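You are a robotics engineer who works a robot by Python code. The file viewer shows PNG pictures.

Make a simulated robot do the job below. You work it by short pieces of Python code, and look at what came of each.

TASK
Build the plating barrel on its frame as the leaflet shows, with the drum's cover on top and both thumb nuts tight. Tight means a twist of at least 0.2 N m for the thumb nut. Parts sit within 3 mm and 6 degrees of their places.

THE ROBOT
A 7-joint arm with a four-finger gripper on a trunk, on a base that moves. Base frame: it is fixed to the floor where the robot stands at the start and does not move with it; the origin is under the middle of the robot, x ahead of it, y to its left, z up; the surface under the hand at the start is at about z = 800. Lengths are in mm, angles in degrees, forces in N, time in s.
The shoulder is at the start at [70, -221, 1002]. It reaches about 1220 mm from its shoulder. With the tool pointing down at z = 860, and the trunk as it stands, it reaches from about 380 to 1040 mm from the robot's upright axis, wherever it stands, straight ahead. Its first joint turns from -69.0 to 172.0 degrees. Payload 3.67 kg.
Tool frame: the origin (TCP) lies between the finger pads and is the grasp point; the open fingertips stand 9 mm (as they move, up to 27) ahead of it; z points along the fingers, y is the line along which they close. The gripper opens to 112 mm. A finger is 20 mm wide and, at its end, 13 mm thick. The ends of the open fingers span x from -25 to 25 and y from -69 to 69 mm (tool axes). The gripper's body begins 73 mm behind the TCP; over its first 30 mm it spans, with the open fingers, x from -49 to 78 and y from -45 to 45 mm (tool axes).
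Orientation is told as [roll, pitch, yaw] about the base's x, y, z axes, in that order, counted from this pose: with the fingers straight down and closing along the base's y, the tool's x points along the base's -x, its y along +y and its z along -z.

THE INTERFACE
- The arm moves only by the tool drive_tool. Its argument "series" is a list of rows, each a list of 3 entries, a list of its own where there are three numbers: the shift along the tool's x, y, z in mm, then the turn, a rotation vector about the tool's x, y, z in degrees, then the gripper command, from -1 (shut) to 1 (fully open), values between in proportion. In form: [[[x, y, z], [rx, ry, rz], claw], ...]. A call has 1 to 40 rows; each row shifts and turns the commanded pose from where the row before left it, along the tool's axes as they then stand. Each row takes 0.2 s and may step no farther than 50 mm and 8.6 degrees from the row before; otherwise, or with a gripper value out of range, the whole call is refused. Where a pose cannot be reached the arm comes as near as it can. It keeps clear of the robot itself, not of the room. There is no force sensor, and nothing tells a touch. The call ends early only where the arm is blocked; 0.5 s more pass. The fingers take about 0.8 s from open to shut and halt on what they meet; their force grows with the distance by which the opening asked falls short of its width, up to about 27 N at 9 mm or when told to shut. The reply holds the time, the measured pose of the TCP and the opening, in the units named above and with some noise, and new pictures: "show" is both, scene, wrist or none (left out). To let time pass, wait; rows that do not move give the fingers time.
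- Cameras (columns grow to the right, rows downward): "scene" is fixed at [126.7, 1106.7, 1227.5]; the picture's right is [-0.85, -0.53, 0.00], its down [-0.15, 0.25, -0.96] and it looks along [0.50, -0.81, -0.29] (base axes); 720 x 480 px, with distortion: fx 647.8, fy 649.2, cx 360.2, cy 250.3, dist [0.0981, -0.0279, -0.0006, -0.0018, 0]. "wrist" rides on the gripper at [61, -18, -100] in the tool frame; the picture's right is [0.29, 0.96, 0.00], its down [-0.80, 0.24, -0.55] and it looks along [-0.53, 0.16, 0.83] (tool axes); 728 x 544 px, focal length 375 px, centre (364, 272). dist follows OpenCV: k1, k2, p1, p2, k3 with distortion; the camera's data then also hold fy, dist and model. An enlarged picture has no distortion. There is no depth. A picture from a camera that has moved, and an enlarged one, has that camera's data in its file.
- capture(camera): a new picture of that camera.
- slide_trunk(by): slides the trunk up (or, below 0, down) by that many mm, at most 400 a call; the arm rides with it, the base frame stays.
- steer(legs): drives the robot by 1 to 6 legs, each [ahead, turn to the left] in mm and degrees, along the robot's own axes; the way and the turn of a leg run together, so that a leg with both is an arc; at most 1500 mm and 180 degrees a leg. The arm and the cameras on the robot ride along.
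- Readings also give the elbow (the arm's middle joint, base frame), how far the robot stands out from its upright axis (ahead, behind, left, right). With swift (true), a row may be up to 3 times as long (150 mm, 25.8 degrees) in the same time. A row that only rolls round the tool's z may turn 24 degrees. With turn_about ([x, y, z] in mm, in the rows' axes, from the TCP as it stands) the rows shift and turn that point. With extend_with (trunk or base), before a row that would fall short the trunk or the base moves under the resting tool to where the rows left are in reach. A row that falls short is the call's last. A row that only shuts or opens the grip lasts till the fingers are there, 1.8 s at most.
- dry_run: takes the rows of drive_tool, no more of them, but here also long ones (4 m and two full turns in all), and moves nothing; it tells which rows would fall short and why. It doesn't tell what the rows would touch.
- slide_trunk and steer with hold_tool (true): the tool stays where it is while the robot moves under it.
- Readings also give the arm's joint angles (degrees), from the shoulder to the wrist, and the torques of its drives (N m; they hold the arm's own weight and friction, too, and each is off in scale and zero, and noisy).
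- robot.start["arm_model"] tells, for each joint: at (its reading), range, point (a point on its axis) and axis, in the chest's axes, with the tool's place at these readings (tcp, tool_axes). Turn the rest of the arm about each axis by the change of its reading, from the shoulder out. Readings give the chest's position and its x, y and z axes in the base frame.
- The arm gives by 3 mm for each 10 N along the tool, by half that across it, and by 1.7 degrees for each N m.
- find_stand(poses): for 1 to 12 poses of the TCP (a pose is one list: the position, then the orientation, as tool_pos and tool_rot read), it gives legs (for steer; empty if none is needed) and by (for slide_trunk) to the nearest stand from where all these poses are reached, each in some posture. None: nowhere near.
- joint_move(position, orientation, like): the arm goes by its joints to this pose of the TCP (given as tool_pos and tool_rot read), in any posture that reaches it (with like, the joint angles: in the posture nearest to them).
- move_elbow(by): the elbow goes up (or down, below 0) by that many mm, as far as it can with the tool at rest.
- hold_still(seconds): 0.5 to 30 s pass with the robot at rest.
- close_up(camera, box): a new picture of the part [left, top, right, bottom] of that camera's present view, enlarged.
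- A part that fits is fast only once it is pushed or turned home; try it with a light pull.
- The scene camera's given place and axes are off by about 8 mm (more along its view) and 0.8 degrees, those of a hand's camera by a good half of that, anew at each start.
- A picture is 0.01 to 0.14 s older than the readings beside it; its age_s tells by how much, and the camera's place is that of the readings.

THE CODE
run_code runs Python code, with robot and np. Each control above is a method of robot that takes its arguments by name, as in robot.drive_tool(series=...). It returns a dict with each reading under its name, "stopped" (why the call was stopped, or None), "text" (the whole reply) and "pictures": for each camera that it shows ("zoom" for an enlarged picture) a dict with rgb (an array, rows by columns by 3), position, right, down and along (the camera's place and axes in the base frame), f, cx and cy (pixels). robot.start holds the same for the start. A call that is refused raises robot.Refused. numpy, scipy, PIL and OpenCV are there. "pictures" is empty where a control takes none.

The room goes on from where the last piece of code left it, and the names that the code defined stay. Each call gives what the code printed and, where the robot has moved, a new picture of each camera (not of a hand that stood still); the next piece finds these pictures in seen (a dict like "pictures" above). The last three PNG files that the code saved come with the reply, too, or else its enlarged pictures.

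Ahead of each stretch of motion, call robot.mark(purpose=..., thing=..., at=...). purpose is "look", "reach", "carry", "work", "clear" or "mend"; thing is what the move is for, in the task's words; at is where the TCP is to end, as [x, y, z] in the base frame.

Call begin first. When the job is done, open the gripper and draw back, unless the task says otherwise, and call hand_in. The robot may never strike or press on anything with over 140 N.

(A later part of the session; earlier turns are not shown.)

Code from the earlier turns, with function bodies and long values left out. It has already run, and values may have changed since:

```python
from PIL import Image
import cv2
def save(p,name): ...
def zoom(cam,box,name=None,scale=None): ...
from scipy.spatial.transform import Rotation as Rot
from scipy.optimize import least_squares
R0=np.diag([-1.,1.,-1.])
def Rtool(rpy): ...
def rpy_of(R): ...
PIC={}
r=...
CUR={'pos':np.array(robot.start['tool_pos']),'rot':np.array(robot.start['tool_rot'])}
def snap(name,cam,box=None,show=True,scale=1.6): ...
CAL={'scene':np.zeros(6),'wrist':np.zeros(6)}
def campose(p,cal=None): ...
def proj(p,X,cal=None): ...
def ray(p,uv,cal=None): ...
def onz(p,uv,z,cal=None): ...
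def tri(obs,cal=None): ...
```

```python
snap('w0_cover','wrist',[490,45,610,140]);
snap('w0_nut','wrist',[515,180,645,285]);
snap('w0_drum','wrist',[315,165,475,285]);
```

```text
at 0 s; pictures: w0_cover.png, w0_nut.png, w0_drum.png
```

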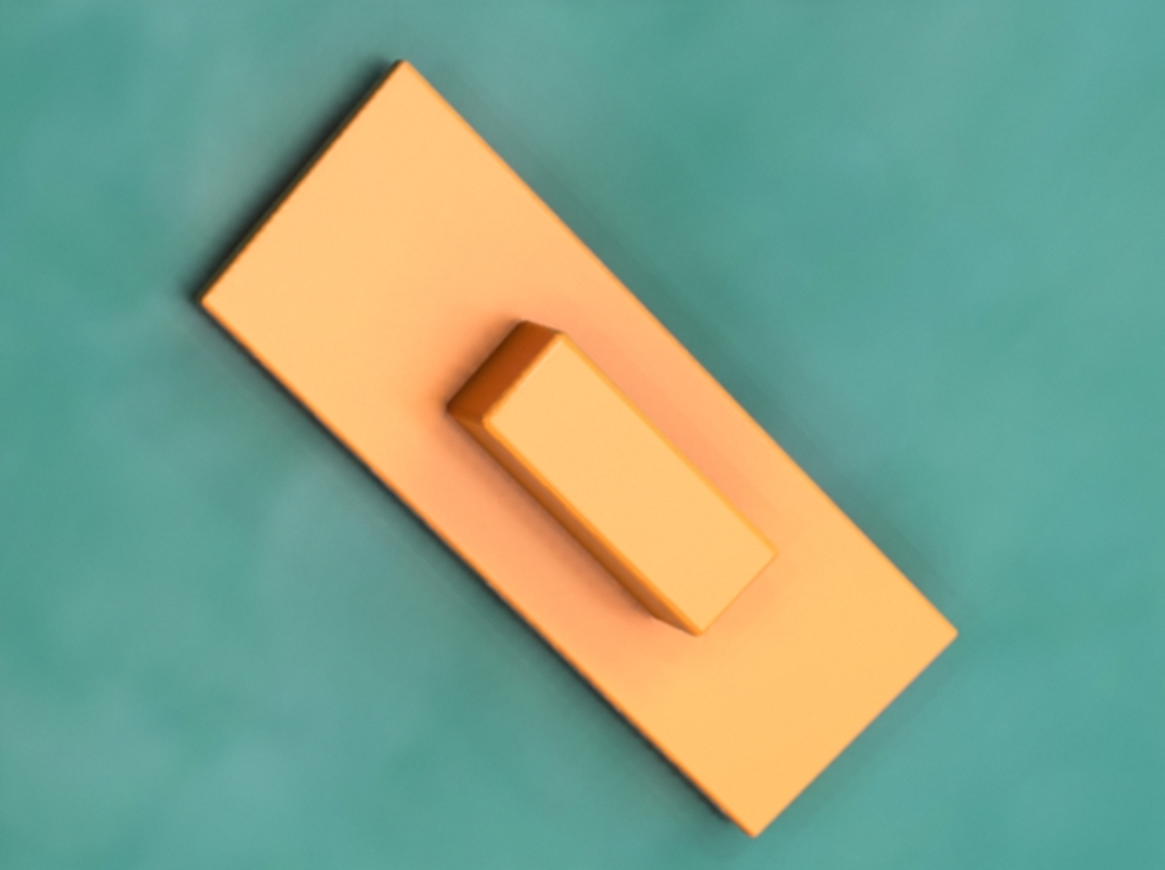

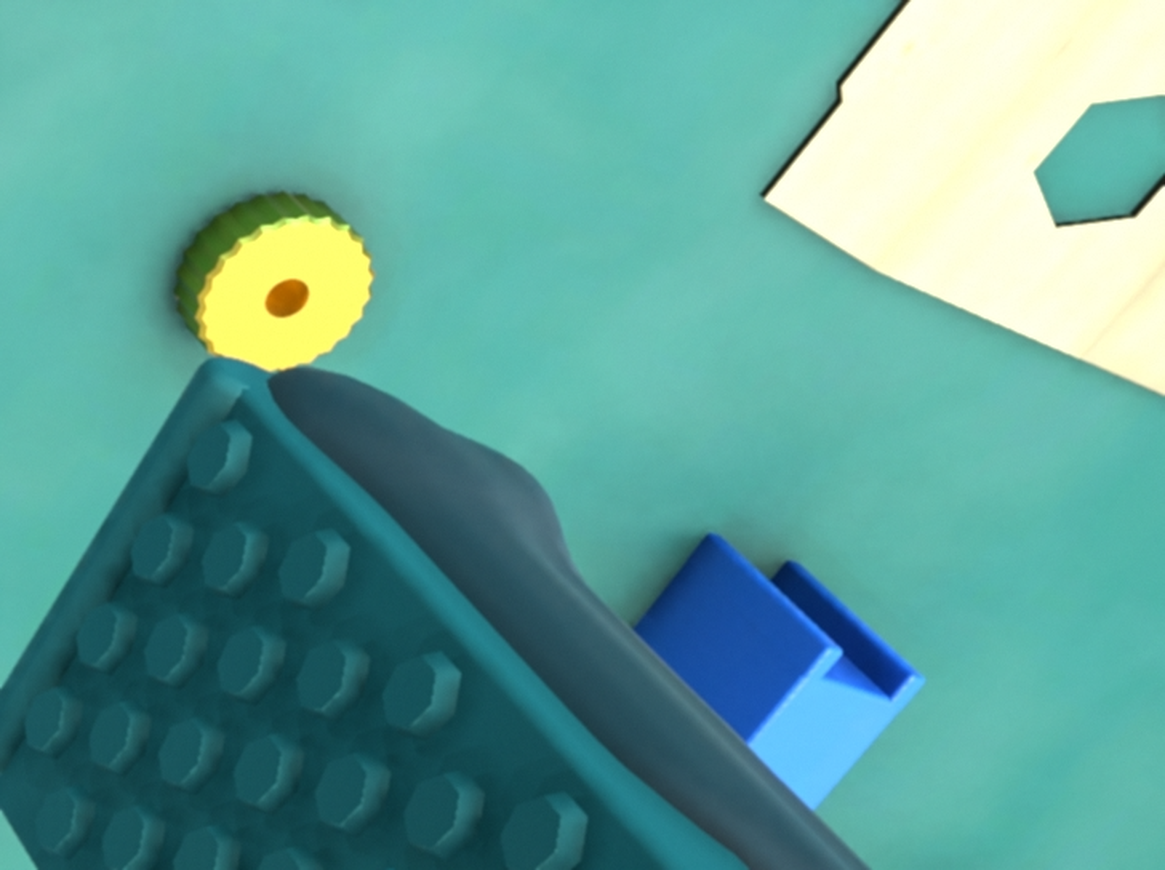

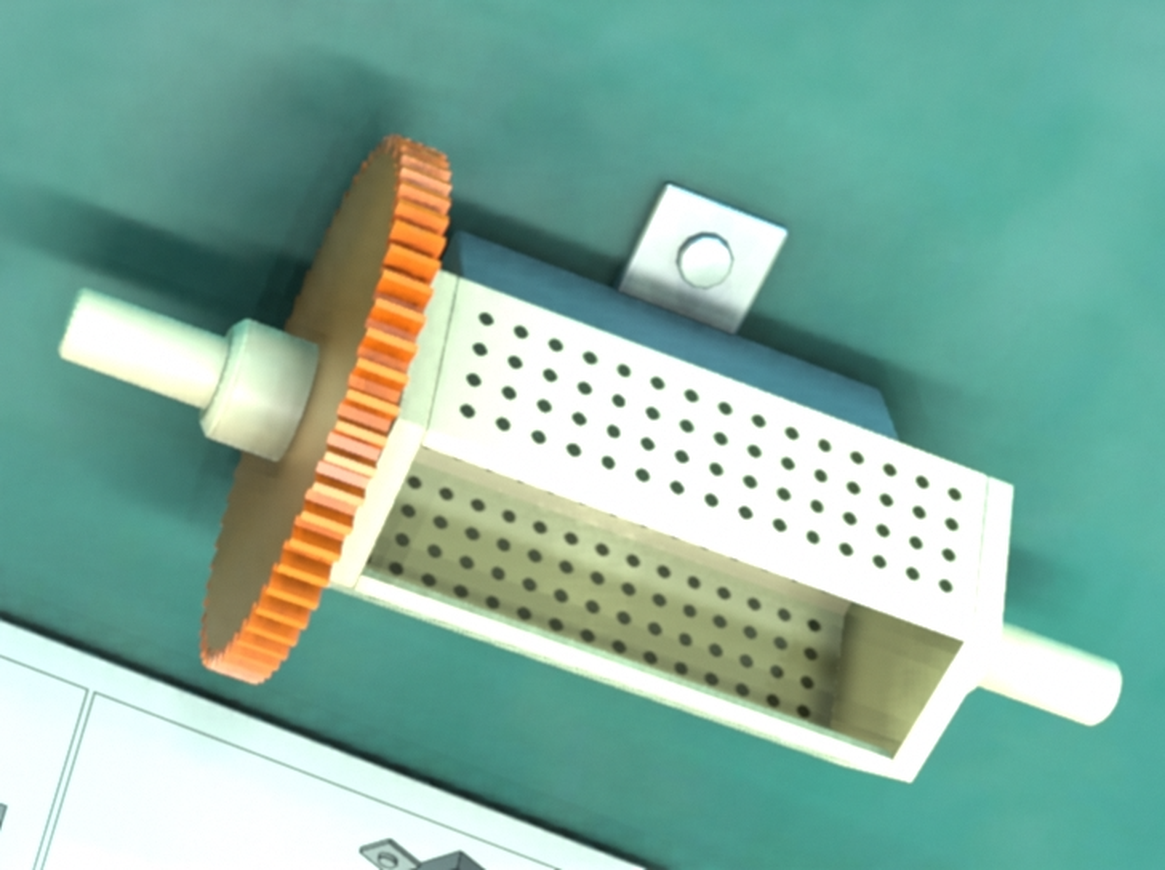

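```python
snap('s_cover','scene',[345,255,465,335]);
snap('s_nut','scene',[215,280,335,360]);
snap('s_drum','scene',[290,220,410,300]);
```

```text
at 0 s; pictures: s_cover.png, s_nut.png, s_drum.png
```

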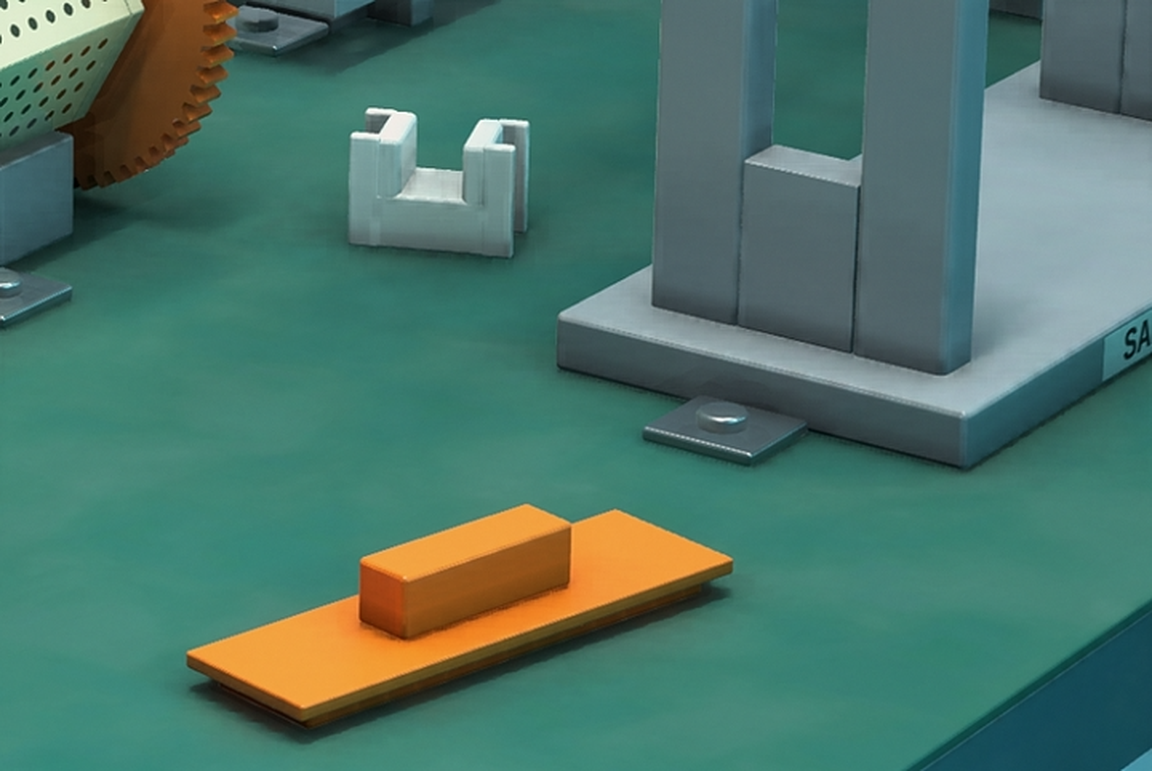

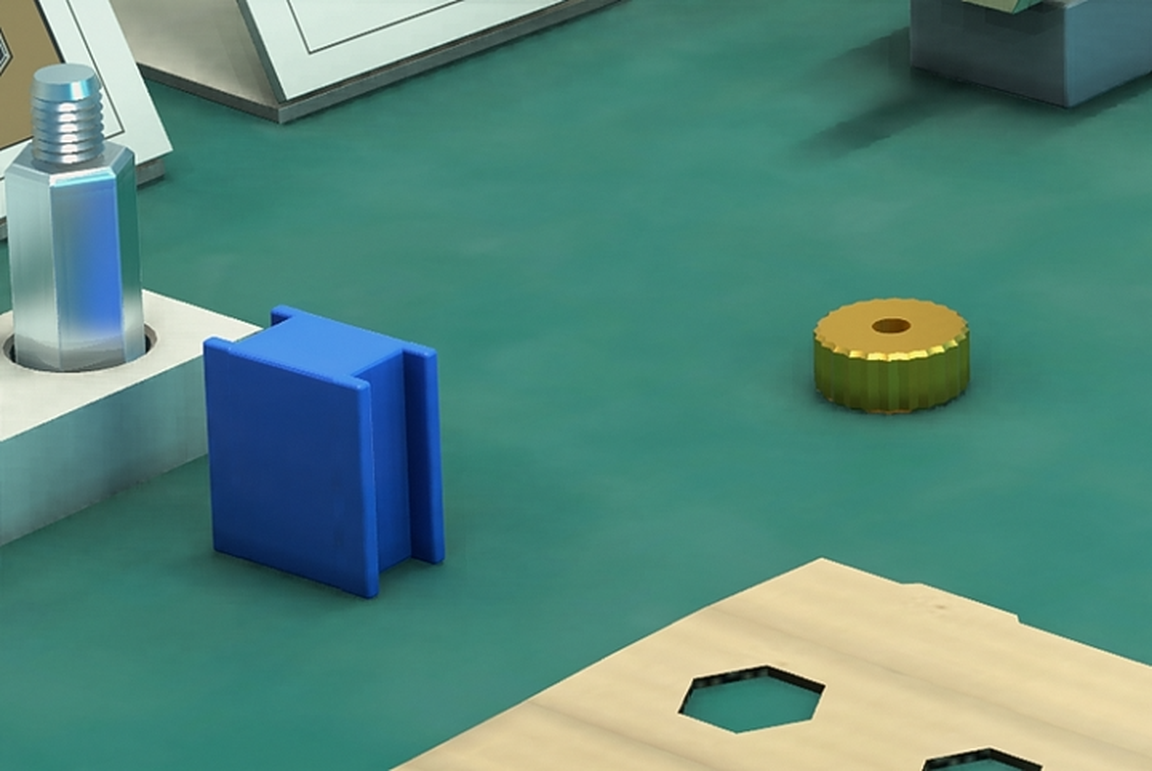

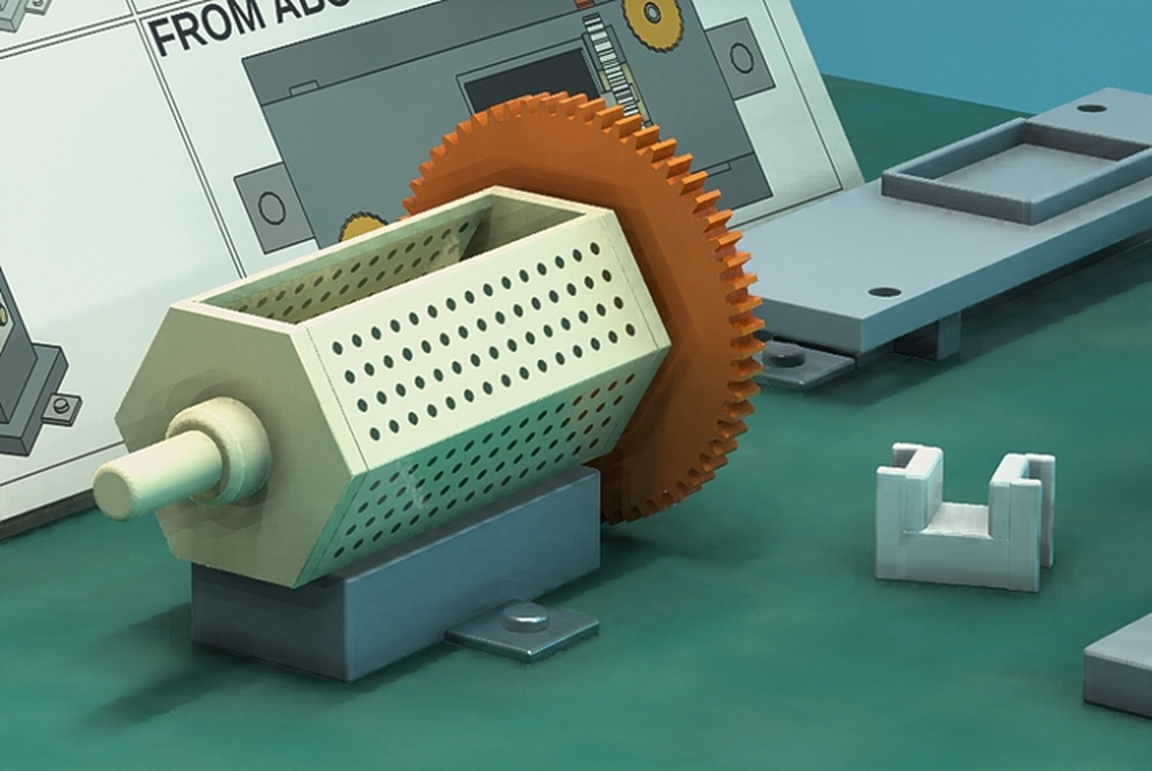

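```python
snap('s_grip0','scene',[350,10,500,110]);
snap('w0_bear','wrist',[225,0,385,170]);
snap('w0_card','wrist',[600,90,728,215]);
```

```text
at 0 s; pictures: s_grip0.png, w0_bear.png, w0_card.png
```

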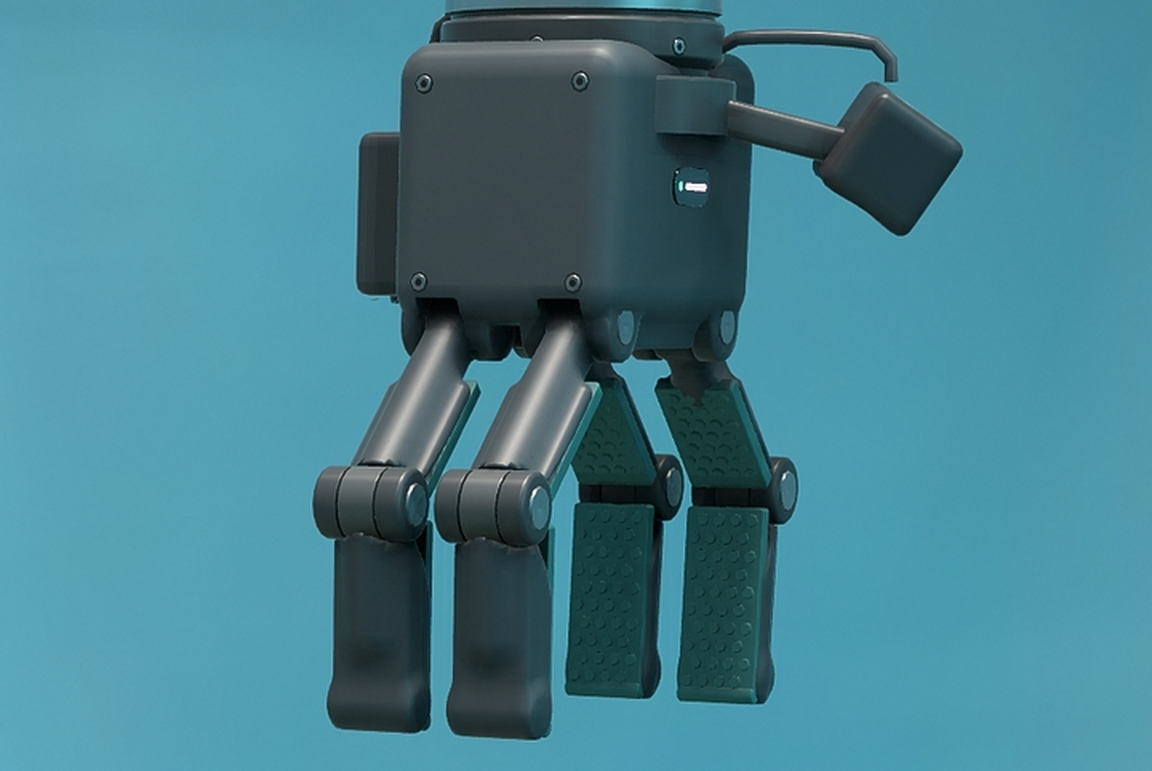

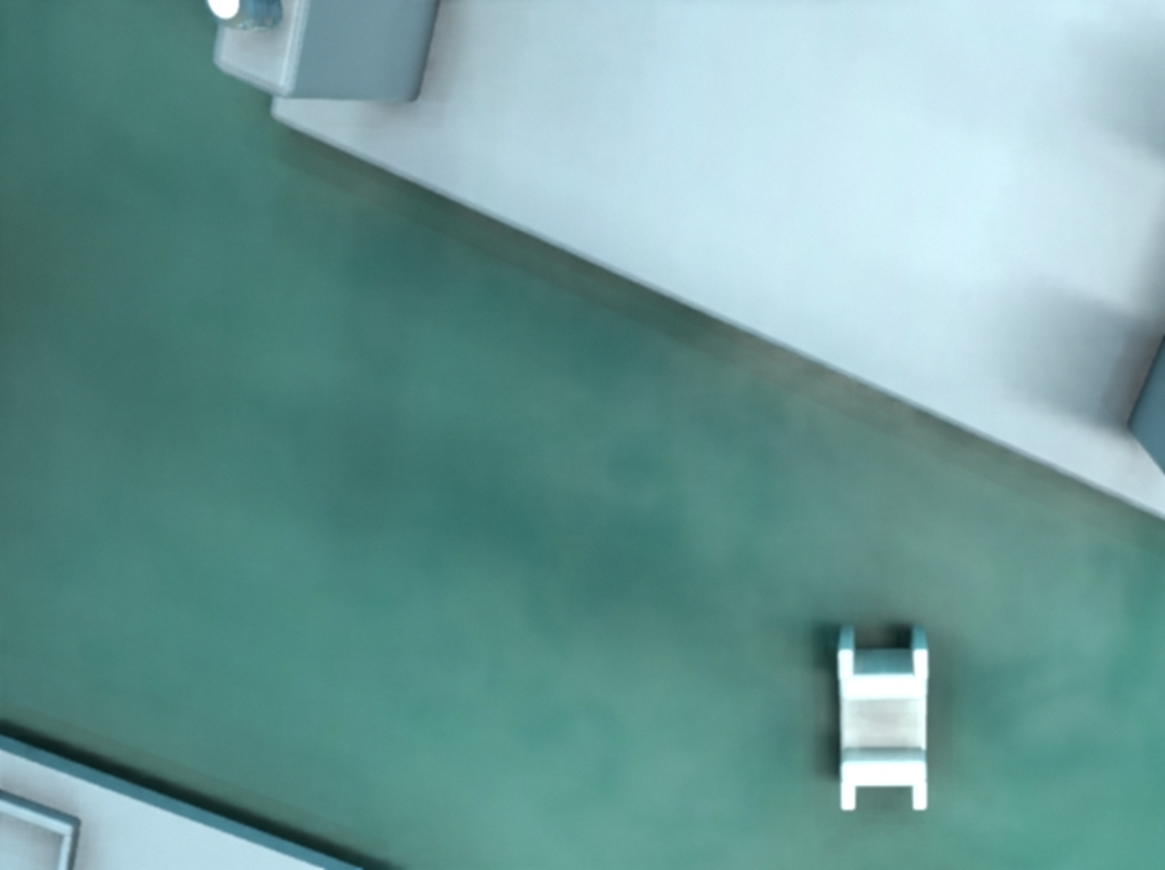

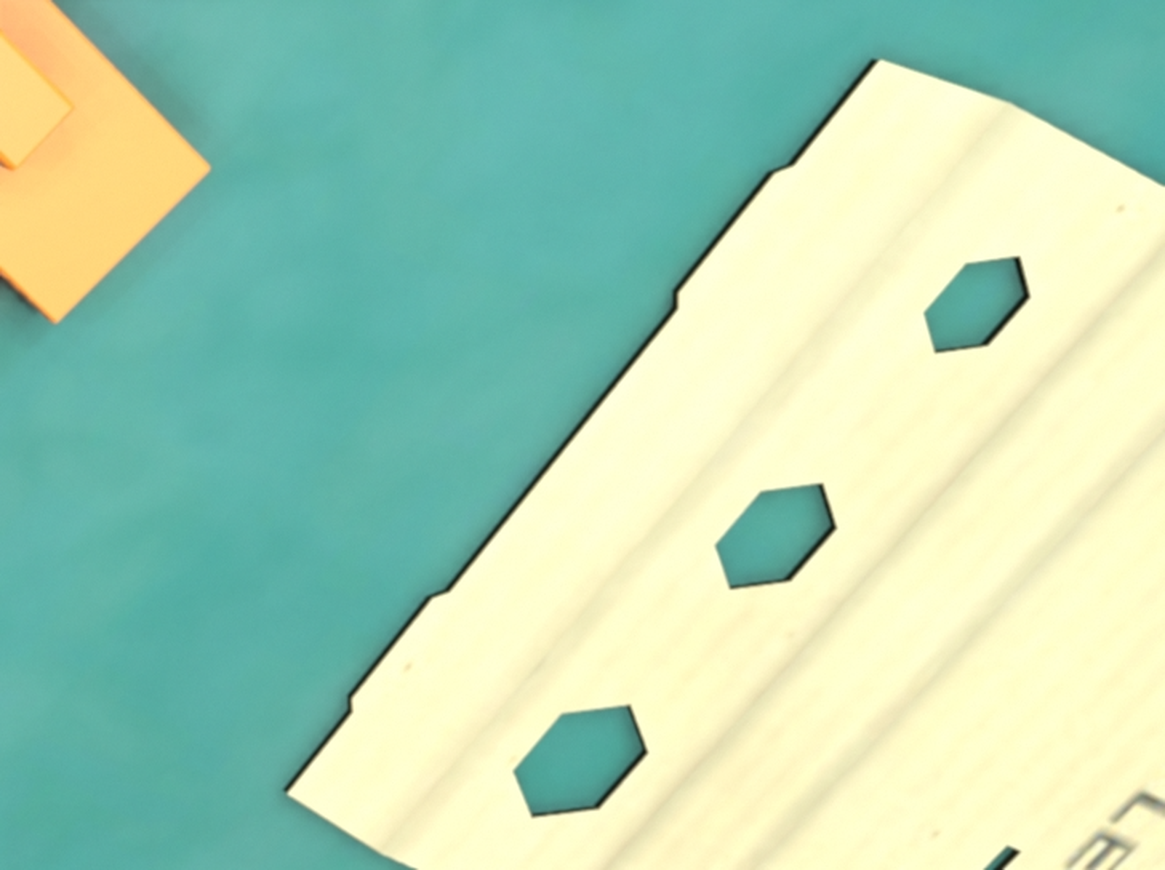

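```python
OBS={}
def ob(name,pic,u,v,sig=1.5):
    s=PIC[pic]['scale']; OBS.setdefault(name,[]); OBS[name]=[o for o in OBS[name] if o[0]!=pic]; OBS[name].append((pic,np.array([u,v])/s,sig/s))
for n,l in {
 'studL':[('s_frame1',556,55),('s_frame2',316,247),('w0_frame',813,243)],
 'studR':[('s_frame2',496,50),('w0_bear',224,5)],
 'tabL':[('s_frame1',338,700),('s_cover',722,411),('w0_frame',712,520)],
 'covA':[('s_cover',187,654),('w0_cover',754,838)],
 'covB':[('s_cover',302,710),('w0_cover',959,633)],
 'covC':[('s_cover',733,560),('w0_cover',403,59)],
 'covD':[('s_cover',616,509),('w0_cover',198,300)],
 'nut1':[('s_nut',891,325),('w0_nut',287,298)],
 'card1':[('s_nut',822,558),('w0_nut',764,197),('w0_card',287,793)],
 'tabD':[('s_drum',525,611),('w0_drum',706,260)],
 'dh1':[('s_drum',337,348),('w0_drum',946,586)],
 'dh2':[('s_drum',375,434),('w0_drum',955,494)],
 'dh3':[('s_drum',595,248),('w0_drum',467,411)],
 'dh4':[('s_drum',630,329),('w0_drum',486,319)],
 'slotL_pp':[('s_frame1',361,449),('w0_frame',541,568)],
 'slotL_mp':[('s_frame1',476,473),('w0_frame',639,346)],
 'slotL_pm':[('s_frame1',391,431),('w0_frame',458,529)],
}.items():
    for o in l: ob(n,*o)
for n,l in OBS.items():
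    print(n,*tri([(PIC[p],uv) for p,uv,s in l]))
snap('w0_bridge','wrist',[160,130,300,235]);
snap('s_card','scene',[260,325,380,405]);
snap('s_bridge','scene',[345,205,465,285]);
```

```text
studL [576.54  78.62 921.35] [10.17, 10.18, 20.34]
studR [604.85 -88.12 922.22] [17.0, 17.0]
tabL [602.42 108.46 797.9 ] [10.46, 10.43, 20.89]
covA [624.22 262.64 797.31] [13.39, 13.39]
covB [595.64 272.24 797.8 ] [13.44, 13.44]
covC [562.77 173.69 798.84] [14.75, 14.75]
covD [591.27 163.87 798.36] [14.82, 14.82]
nut1 [720.51 289.4  800.37] [12.81, 12.81]
card1 [682.01 356.2  790.05] [16.37, 8.26, 8.12]
tabD [755.72 117.22 793.41] [15.22, 15.22]
dh1 [773.87 159.71 856.57] [13.36, 13.36]
dh2 [764.39 160.24 841.09] [13.6, 13.6]
dh3 [767.64  73.35 856.09] [14.56, 14.56]
dh4 [758.17  74.15 840.79] [14.87, 14.87]
slotL_pp [607.78  79.06 837.34] [15.62, 15.62]
slotL_mp [582.8   80.75 838.39] [15.54, 15.54]
slotL_pm [606.88  67.62 838.  ] [15.75, 15.75]
at 0 s; pictures: w0_bridge.png, s_card.png, s_bridge.png
```

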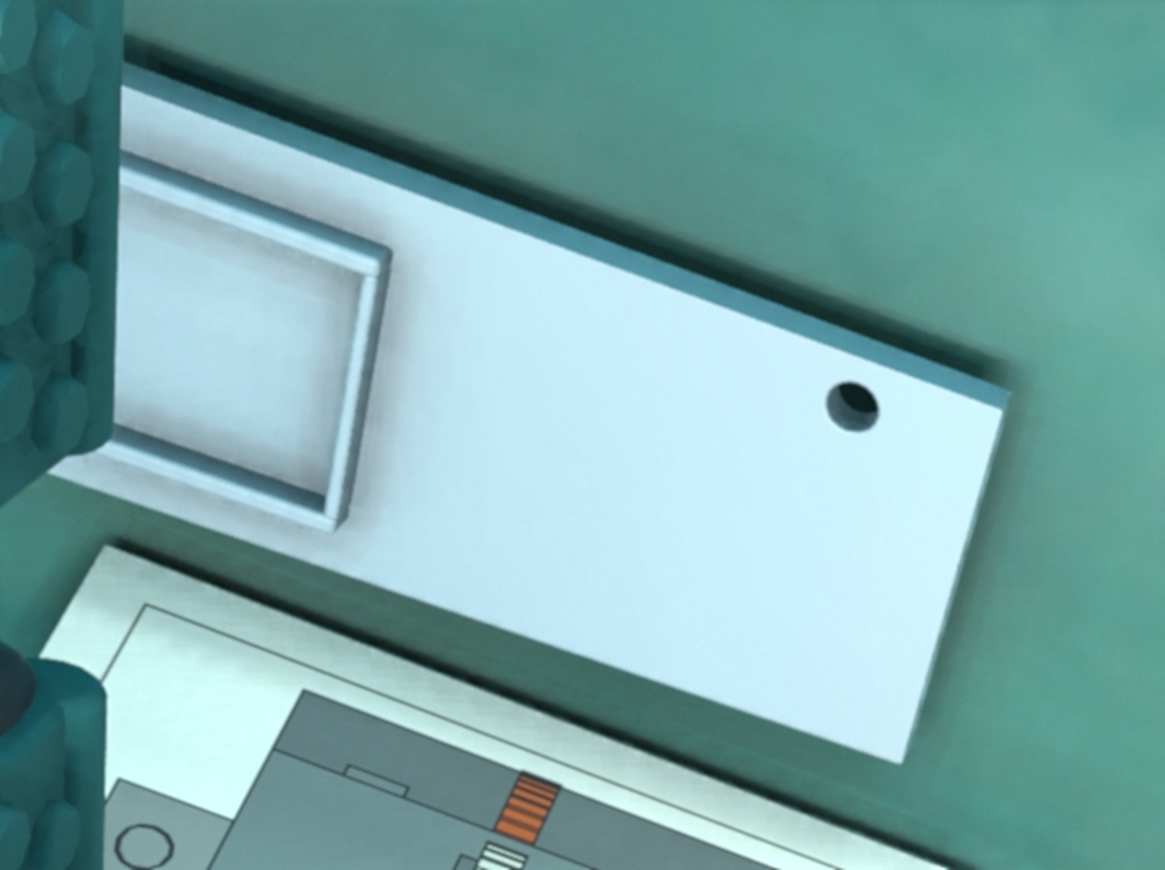

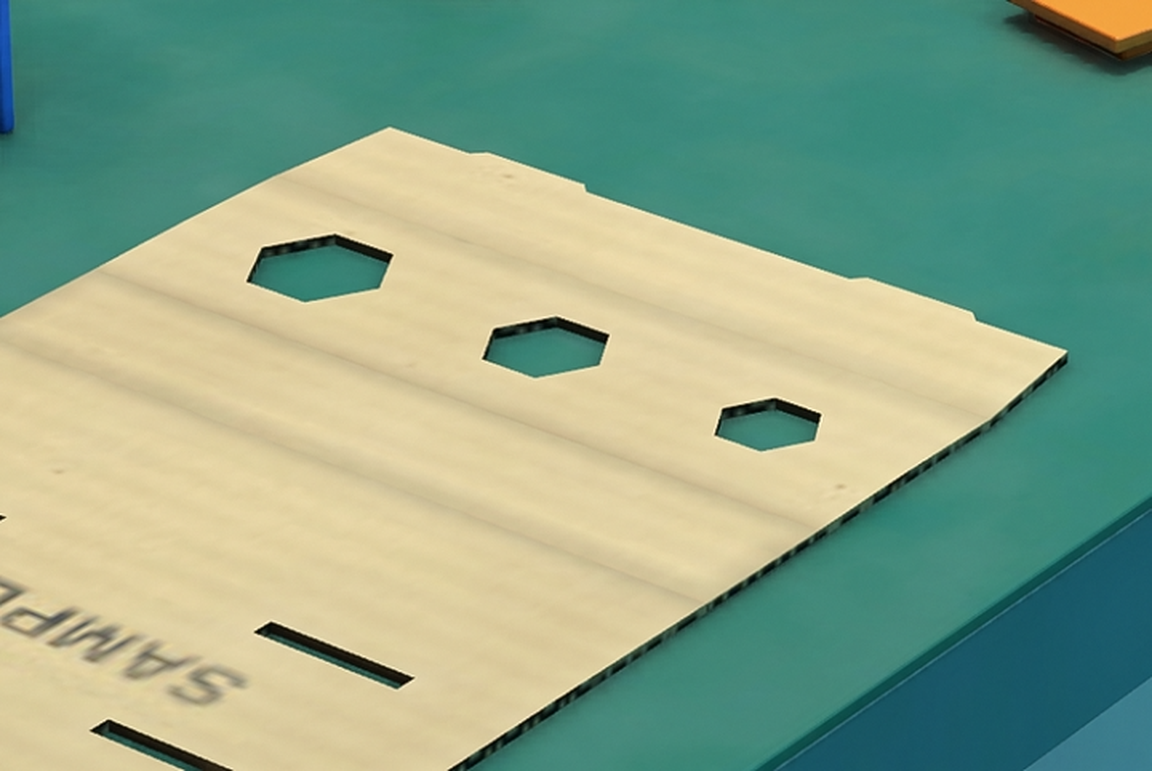

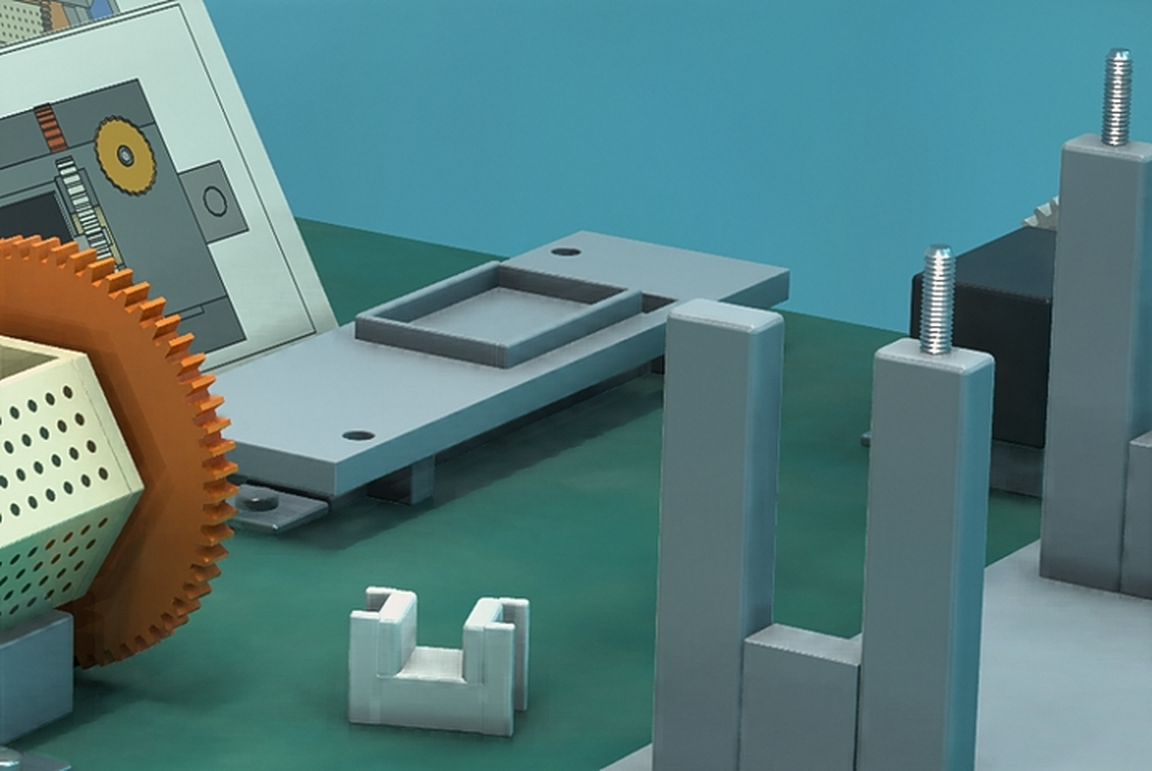

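```python
for n,l in {
 'brH1':[('s_drum',885,292),('s_bridge',358,435),('w0_bridge',853,407)],
 'brC1':[('s_drum',862,319),('s_bridge',335,463),('w0_bridge',1003,410)],
 'card1':[('s_card',390,127)],
 'card2':[('s_card',1067,352),('w0_card',878,60)],
 'cdot1':[('s_card',509,176),('w0_card',408,667)],
 'cdot2':[('s_card',840,487),('w0_card',1121,208)],
 'T:padA':[('s_grip0',566,694)],'T:padB':[('s_grip0',757,704)],
 'T:scr1':[('s_grip0',424,82)],'T:scr2':[('s_grip0',581,80)],'T:scr3':[('s_grip0',418,281)],'T:scr4':[('s_grip0',574,282)],
}.items():
    for o in l: ob(n,*o)
for p in PIC.values(): p['stop']=0
STOPS={0:(CUR['pos'].copy(),CUR['rot'].copy())}
TPRIOR={'T:padA':([-25,-56,9],1.5),'T:padB':([25,-56,9],1.5),
        'T:scr1':([-20,35,-130],20),'T:scr2':([20,35,-130],20),'T:scr3':([-20,35,-80],20),'T:scr4':([20,35,-80],20)}
SAMEZ=[(['covA','covB','covC','covD'],0.2),(['studL','studR'],0.2),(['tabL','tabD'],0.2),(['cdot1','cdot2'],0.5),(['dh1','dh3'],0.2),(['dh2','dh4'],0.2),(['slotL_pp','slotL_mp','slotL_pm'],0.2),(['brH1','brC1'],0.2)]
PTS={}; DST={}
def toolpose(stop,d=None):
    pos,rot=STOPS[stop]; R=Rtool(rot)
    if d is None: d=DST.get(stop,np.zeros(6))
    return pos+d[:3], Rot.from_rotvec(np.radians(d[3:])).as_matrix()@R
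def campose(p,cal=None,d=None):
    c=(cal or CAL)[p['cam']]
    if '_R' not in p:
        R=np.stack([p['right'],p['down'],p['along']],1)
        U,_,Vt=np.linalg.svd(R); p['_R']=U@Vt
    R=p['_R']
    pos=p['position']+R@c[:3]
    R=R@Rot.from_rotvec(np.radians(c[3:6])).as_matrix()
    if p['cam']=='wrist':
        if d is None: d=DST.get(p['stop'],np.zeros(6))
        Q=Rot.from_rotvec(np.radians(d[3:])).as_matrix(); t=STOPS[p['stop']][0]
        pos=t+d[:3]+Q@(pos-t); R=Q@R
    return pos,R
def projP(p,pos,R,X):
    Y=(np.atleast_2d(X)-pos)@R
    x=Y[:,0]/Y[:,2]; y=Y[:,1]/Y[:,2]
    if 'dist' in p:
        k1,k2,p1,p2,k3=p['dist']; r2=x*x+y*y
        d=1+k1*r2+k2*r2*r2+k3*r2**3
        x,y=x*d+2*p1*x*y+p2*(r2+2*x*x), y*d+p1*(r2+2*y*y)+2*p2*x*y
    return np.stack([p['f']*x+p['cx'],p.get('fy',p['f'])*y+p['cy']],1)
def proj(p,X,cal=None):
    pos,R=campose(p,cal); return projP(p,pos,R,X)
EXTRA=[]
SIGP,SIGR=0.3,0.08
def BA(verbose=True):
    names=[n for n in OBS if n.startswith('T:') or len({(PIC[o[0]]['cam'],PIC[o[0]]['stop'] if PIC[o[0]]['cam']=='wrist' else 0) for o in OBS[n]})>1]
    stops=sorted({PIC[o[0]]['stop'] for n in names for o in OBS[n] if PIC[o[0]]['cam']=='wrist' or n.startswith('T:')})
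    for n in names:
        if n not in PTS:
            PTS[n]=np.array(TPRIOR[n][0],float) if n.startswith('T:') else tri([(PIC[p],uv) for p,uv,s in OBS[n]])[0]
    x0=np.concatenate([CAL['scene'],CAL['wrist']]+[DST.get(s,np.zeros(6)) for s in stops]+[PTS[n] for n in names])
    pics=sorted({o[0] for n in names for o in OBS[n]})
    bypic={pn:[(i,n,o) for i,n in enumerate(names) for o in OBS[n] if o[0]==pn] for pn in pics}
    def unpack(x):
        cal={'scene':x[:6],'wrist':x[6:12]}; ds={s:x[12+6*i:18+6*i] for i,s in enumerate(stops)}
        P=x[12+6*len(stops):].reshape(-1,3); return cal,ds,P
    def res(x,lab=None):
        cal,ds,P=unpack(x); r=[]
        for pn in pics:
            p=PIC[pn]; d=ds.get(p['stop'],np.zeros(6)); pos,R=campose(p,cal,d)
            L=bypic[pn]; X=P[[l[0] for l in L]].copy()
            tm=np.array([l[1].startswith('T:') for l in L])
            if tm.any():
                t,Q=toolpose(p['stop'],d); X[tm]=X[tm]@Q.T+t
            e=(projP(p,pos,R,X)-np.array([l[2][1] for l in L]))/np.array([l[2][2] for l in L])[:,None]
            r.append(e.ravel())
            if lab is not None:
                for l,ee in zip(L,e): lab.append((l[1],pn,ee))
        r.append(cal['scene']/[8,8,12,.8,.8,.8]); r.append(cal['wrist']/[4,4,6,.45,.45,.45])
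        for s in stops: r.append(ds[s]/([SIGP]*3+[SIGR]*3))
        D={n:P[i] for i,n in enumerate(names)}
        for n in names:
            if n.startswith('T:'): r.append((D[n]-TPRIOR[n][0])/TPRIOR[n][1])
        for g,s in SAMEZ:
            z=np.array([D[n][2] for n in g if n in D])
            if len(z)>1: r.append((z-z.mean())/s)
        for f in EXTRA: r.append(np.atleast_1d(f(D)))
        return np.concatenate(r)
    sol=least_squares(res,x0,loss='soft_l1',f_scale=2.0,x_scale='jac',max_nfev=40)
    cal,ds,P=unpack(sol.x); CAL.update({k:v.copy() for k,v in cal.items()}); DST.update({k:v.copy() for k,v in ds.items()})
    for i,n in enumerate(names): PTS[n]=P[i].copy()
    C=np.linalg.pinv(sol.jac.T@sol.jac); sd=np.sqrt(np.diag(C))
    lab=[]; r=res(sol.x,lab)
    print('rms',np.sqrt(np.mean(r**2)),'scene',CAL['scene'],sd[:6],'\nwrist',CAL['wrist'],sd[6:12])
    for l in lab:
        if np.abs(l[2]).max()>2.5: print('  big',l)
    if verbose:
        for s in stops: print('stop',s,DST[s])
        for i,n in enumerate(names): print(n,PTS[n],sd[12+6*len(stops)+3*i:][:3])
BA()
```

```text
rms 0.2958723245415787 scene [ 2.83 -3.88 -0.82 -0.04  1.22 -0.16] [ 6.22  3.59 10.91  0.12  0.27  0.15] 
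wrist [ 0.25  2.9  -0.14 -0.16  0.14 -0.06] [3.99 1.53 1.55 0.19 0.25 0.25]
stop 0 [ 0.    0.   -0.01  0.   -0.    0.  ]
studL [560.93  71.18 926.44] [2.06 3.67 2.55]
studR [592.34 -92.86 926.35] [2.05 4.34 2.56]
tabL [586.36 100.7  803.72] [2.26 3.75 3.69]
covA [614.32 254.3  804.63] [2.66 3.93 3.7 ]
covB [586.15 264.24 804.61] [2.64 3.97 3.7 ]
covC [552.45 167.65 804.66] [2.37 3.74 3.69]
covD [580.64 157.55 804.72] [2.36 3.73 3.69]
nut1 [709.14 279.22 809.15] [3.06 4.06 3.68]
card1 [675.51 347.06 799.81] [3.12 4.34 3.79]
tabD [741.12 110.36 803.77] [2.96 3.84 3.69]
dh1 [759.05 151.16 867.16] [3.04 3.79 3.12]
dh2 [749.96 151.89 851.53] [2.99 3.8  3.26]
dh3 [751.7   67.36 867.17] [2.91 3.84 3.11]
dh4 [742.72  68.18 851.56] [2.86 3.85 3.26]
slotL_pp [596.23  73.48 844.03] [2.19 3.75 3.3 ]
slotL_mp [571.59  75.4  844.12] [2.16 3.74 3.3 ]
slotL_pm [595.27  62.22 844.2 ] [2.18 3.77 3.3 ]
brH1 [760.1  -72.59 819.96] [3.03 4.45 3.57]
brC1 [754.5  -52.05 819.9 ] [2.97 4.33 3.57]
card2 [541.88 358.75 799.72] [2.95 4.39 3.8 ]
cdot1 [648.38 352.48 800.02] [3.05 4.35 3.79]
cdot2 [548.55 413.35 799.92] [3.15 4.69 3.82]
T:padA [-25.13 -55.92   9.18] [1.17 1.43 1.07]
T:padB [ 25.42 -56.16   9.24] [1.16 1.45 1.07]
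T:scr1 [ -22.26   36.12 -129.49] [ 9.11 17.86  1.83]
T:scr2 [  16.38   36.67 -129.43] [ 8.59 18.14  1.84]
T:scr3 [-22.35  36.21 -87.23] [ 9.11 17.87  1.4 ]
T:scr4 [ 16.46  36.68 -87.26] [ 8.59 18.15  1.4 ]
at 0 s; pictures: none, as the robot has not moved
```

```python
def P(pic,u,v,z): 
    p=PIC[pic]; return onz(p,np.array([u,v])/p['scale'],z)
def T(*l): return tri([(PIC[p],np.array([u,v])/PIC[p]['scale']) for p,u,v in l])
def height(pic,u,v,X):
    p=PIC[pic]; o,d=ray(p,np.array([u,v])/p['scale']); t=np.dot(X[:2]-o[:2],d[:2])/np.dot(d[:2],d[:2]); return o+t*d
ZT=797.7
print('bearing1 top corners')
print(T(('s_drum',877,469),('w0_bear',927,809)),T(('s_drum',1040,482),('w0_bear',929,648)),T(('s_drum',1055,456),('w0_bear',838,648)),T(('s_drum',893,444),('w0_bear',841,809)))
a=P('s_drum',876,577,ZT);b=P('s_drum',1038,591,ZT);print(a,b,height('s_drum',877,469,a),height('s_drum',1040,482,b))
print('base', P('s_frame1',173,654,ZT),P('s_frame1',582,755,ZT),P('s_frame1',1035,477,ZT))
print('keeper1', P('s_nut',214,549,ZT),P('s_nut',374,599,ZT),P('s_nut',445,560,ZT), height('s_nut',204,341,P('s_nut',214,549,ZT)))
print('keeper2', P('s_frame2',790,552,ZT),P('s_frame2',859,571,ZT),P('s_frame2',946,540,ZT), height('s_frame2',865,411,P('s_frame2',859,571,ZT)))
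snap('s_bear2','scene',[50,380,170,460]);
snap('s_left','scene',[40,290,280,450]);
```

```text
bearing1 top corners
(array([698.36,  43.51, 822.43]), [0.01, 0.01]) (array([665.79,  33.65, 822.62]), [0.18, 0.18]) (array([671.66,  15.25, 821.85]), [0.3, 0.3]) (array([704.33,  25.35, 821.54]), [0.19, 0.19])
[699.87  40.26 797.7 ] [667.55  30.1  797.7 ] [700.07  40.37 821.22] [667.73  30.19 821.31]
base [630.86  81.6  797.7 ] [541.81  88.41 797.7 ] [ 523.42 -108.53  797.7 ]
keeper1 [764.77 392.69 797.7 ] [730.34 393.86 797.7 ] [730.   376.25 797.7 ] [764.7  392.63 834.44]
keeper2 [ 551.85 -184.78  797.7 ] [ 534.22 -179.94  797.7 ] [ 524.93 -211.85  797.7 ] [ 535.46 -179.55  834.59]
at 0 s; pictures: s_bear2.png, s_left.png
```

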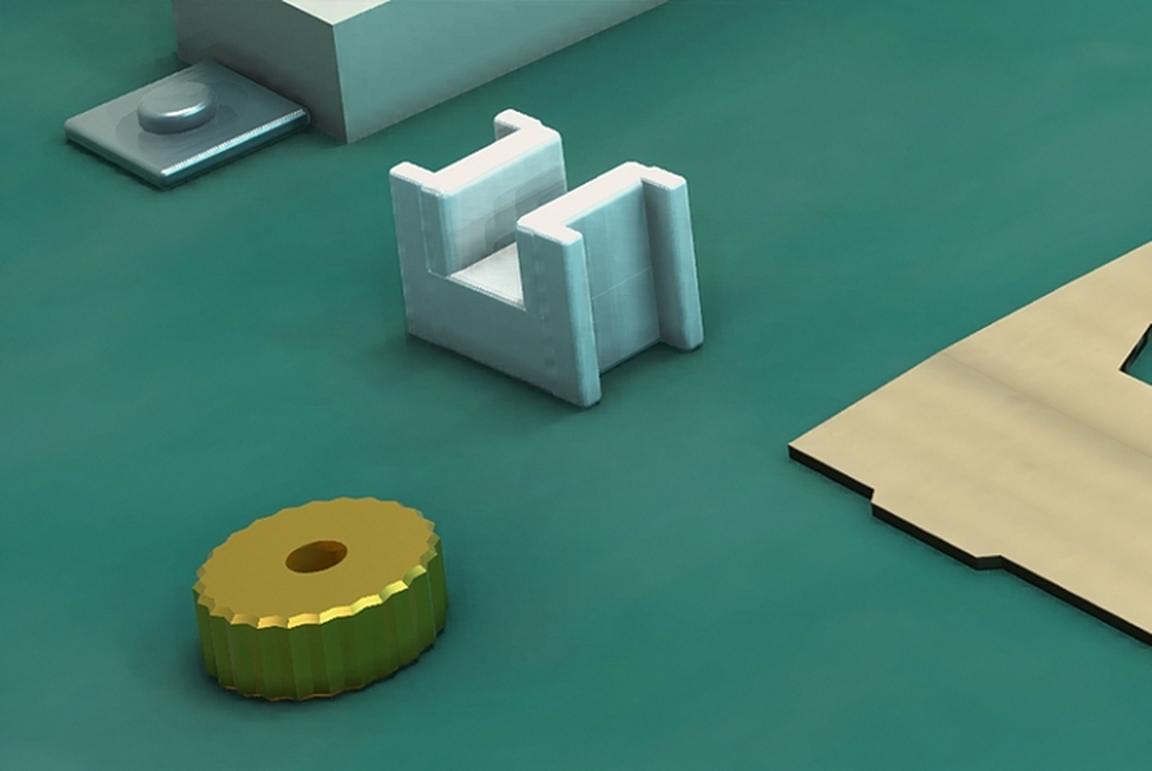

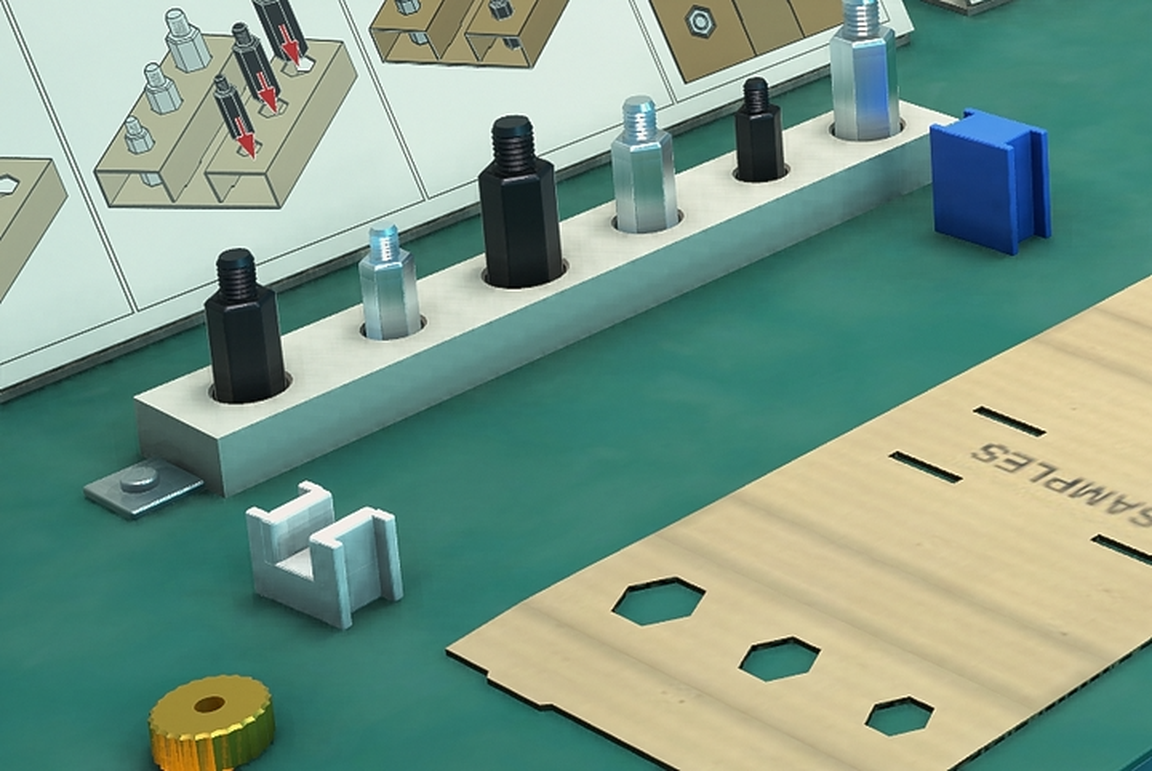

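```python
ZT=798.5
print('bear2', P('s_bear2',409,333,ZT),P('s_bear2',590,408,ZT),P('s_bear2',705,344,ZT), height('s_bear2',390,168,P('s_bear2',409,333,ZT)))
print('nut2', P('s_bear2',316,556,809.5))
for u,v,vt in [(252,378,255),(393,325,230),(526,268,122),(648,218,102),(762,171,83),(867,128,0)]:
    a=P('s_left',u,v,ZT+18); print('standoff',a,height('s_left',u-12,vt,a))
poses=[[685,29,830,0,0,17],[584,69,860,0,0,-4],[569,-91,860,0,0,-4],[712,632,830,0,0,0],[680,680,830,0,0,0],[747,385,830,0,0,0],[538,-196,830,0,0,-15],[785,-160,830,0,0,90],[770,110,860,0,0,90]]
for p in poses: print(p,robot.find_stand(poses=[p])['text'])
print(robot.find_stand(poses=poses)['text'])
```

```text
bear2 [765.74 654.11 798.5 ] [731.63 654.06 798.5 ] [731.4  636.26 798.5 ] [765.64 653.96 822.23]
nut2 [717.5  703.84 809.5 ]
standoff [834.58 598.49 816.5 ] [834.13 597.86 854.03]
standoff [827.53 555.49 816.5 ] [827.83 555.87 846.65]
standoff [824.12 508.55 816.5 ] [823.83 508.21 864.01]
standoff [819.47 463.26 816.5 ] [820.02 463.85 855.7 ]
standoff [814.97 417.65 816.5 ] [816.29 418.97 847.35]
standoff [810.36 372.83 816.5 ] [811.46 373.86 862.36]
[685, 29, 830, 0, 0, 17] legs: []
by: 0.0
[584, 69, 860, 0, 0, -4] legs: []
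by: 0.0
[569, -91, 860, 0, 0, -4] legs: []
by: 0.0
[712, 632, 830, 0, 0, 0] legs: [[0.0, 26.6], [335.4, 0.0], [0.0, -26.6]]
by: 0.0
[680, 680, 830, 0, 0, 0] legs: [[0.0, 45.0], [318.2, 0.0], [0.0, -45.0]]
by: 100.0
[747, 385, 830, 0, 0, 0] legs: [[0.0, 63.4], [167.7, 0.0], [0.0, -63.4]]
by: 0.0
[538, -196, 830, 0, 0, -15] legs: []
by: 0.0
[785, -160, 830, 0, 0, 90] legs: []
by: 0.0
[770, 110, 860, 0, 0, 90] legs: []
by: 0.0
legs: [[0.0, -90.0], [-375.0, 0.0], [0.0, 90.0]]
by: 0.0
at 0 s; pictures: scene, wrist
```

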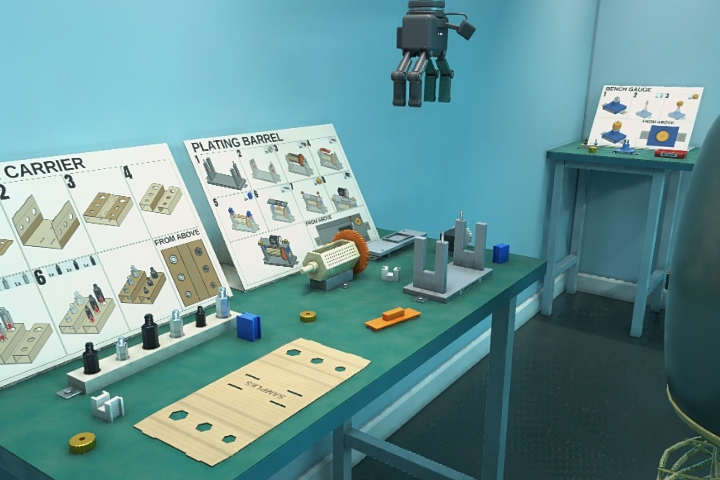

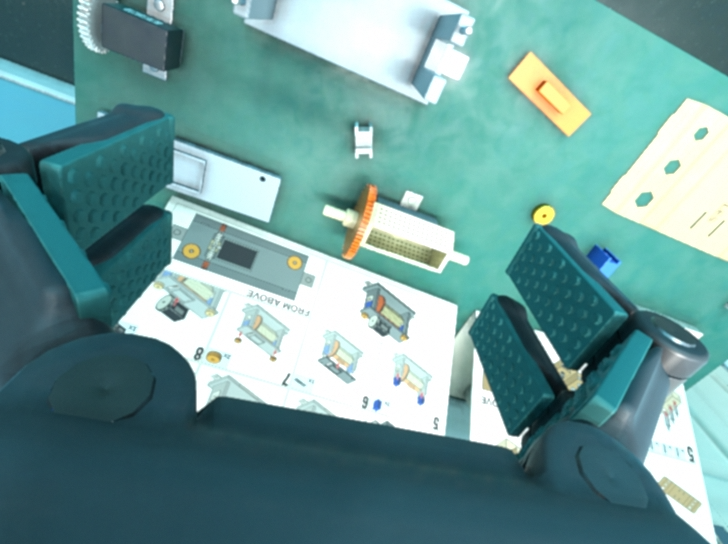

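```python
snap('s_floor','scene',[480,240,720,480]);
snap('s_floor2','scene',[620,380,720,480]);
snap('s_all','scene',None)
print(P('s_all',546*1.6,262*1.6,798.5),P('s_all',240*1.6,479*1.6,798.5),P('s_all',400*1.6,365*1.6,798.5))
for uv in [(494,479),(338,479),(665,470),(690,440),(720,440),(636,337),(545,315)]: print(uv,P('s_all',uv[0]*1.6,uv[1]*1.6,0),P('s_all',uv[0]*1.6,uv[1]*1.6,300))
```

```text
[ 453.96 -246.09  798.5 ] [528.66 660.31 798.5 ] [501.94 344.96 798.5 ]
(494, 479) [ 623.8  -553.32    0.  ] [ 502.16 -149.35  300.  ]
(338, 479) [1022.58 -308.06    0.  ] [803.79  36.16 300.  ]
(665, 470) [ 198.74 -878.      0.  ] [ 180.65 -394.94  300.  ]
(690, 440) [  149.58 -1097.65     0.  ] [ 143.47 -561.08  300.  ]
(720, 440) [   67.87 -1151.46     0.  ] [  81.66 -601.78  300.  ]
(636, 337) [  425.54 -1865.37     0.  ] [  352.19 -1141.77   300.  ]
(545, 315) [  838.07 -1900.85     0.  ] [  664.23 -1168.6    300.  ]
at 0 s; pictures: s_floor.png, s_floor2.png, s_all.png
```

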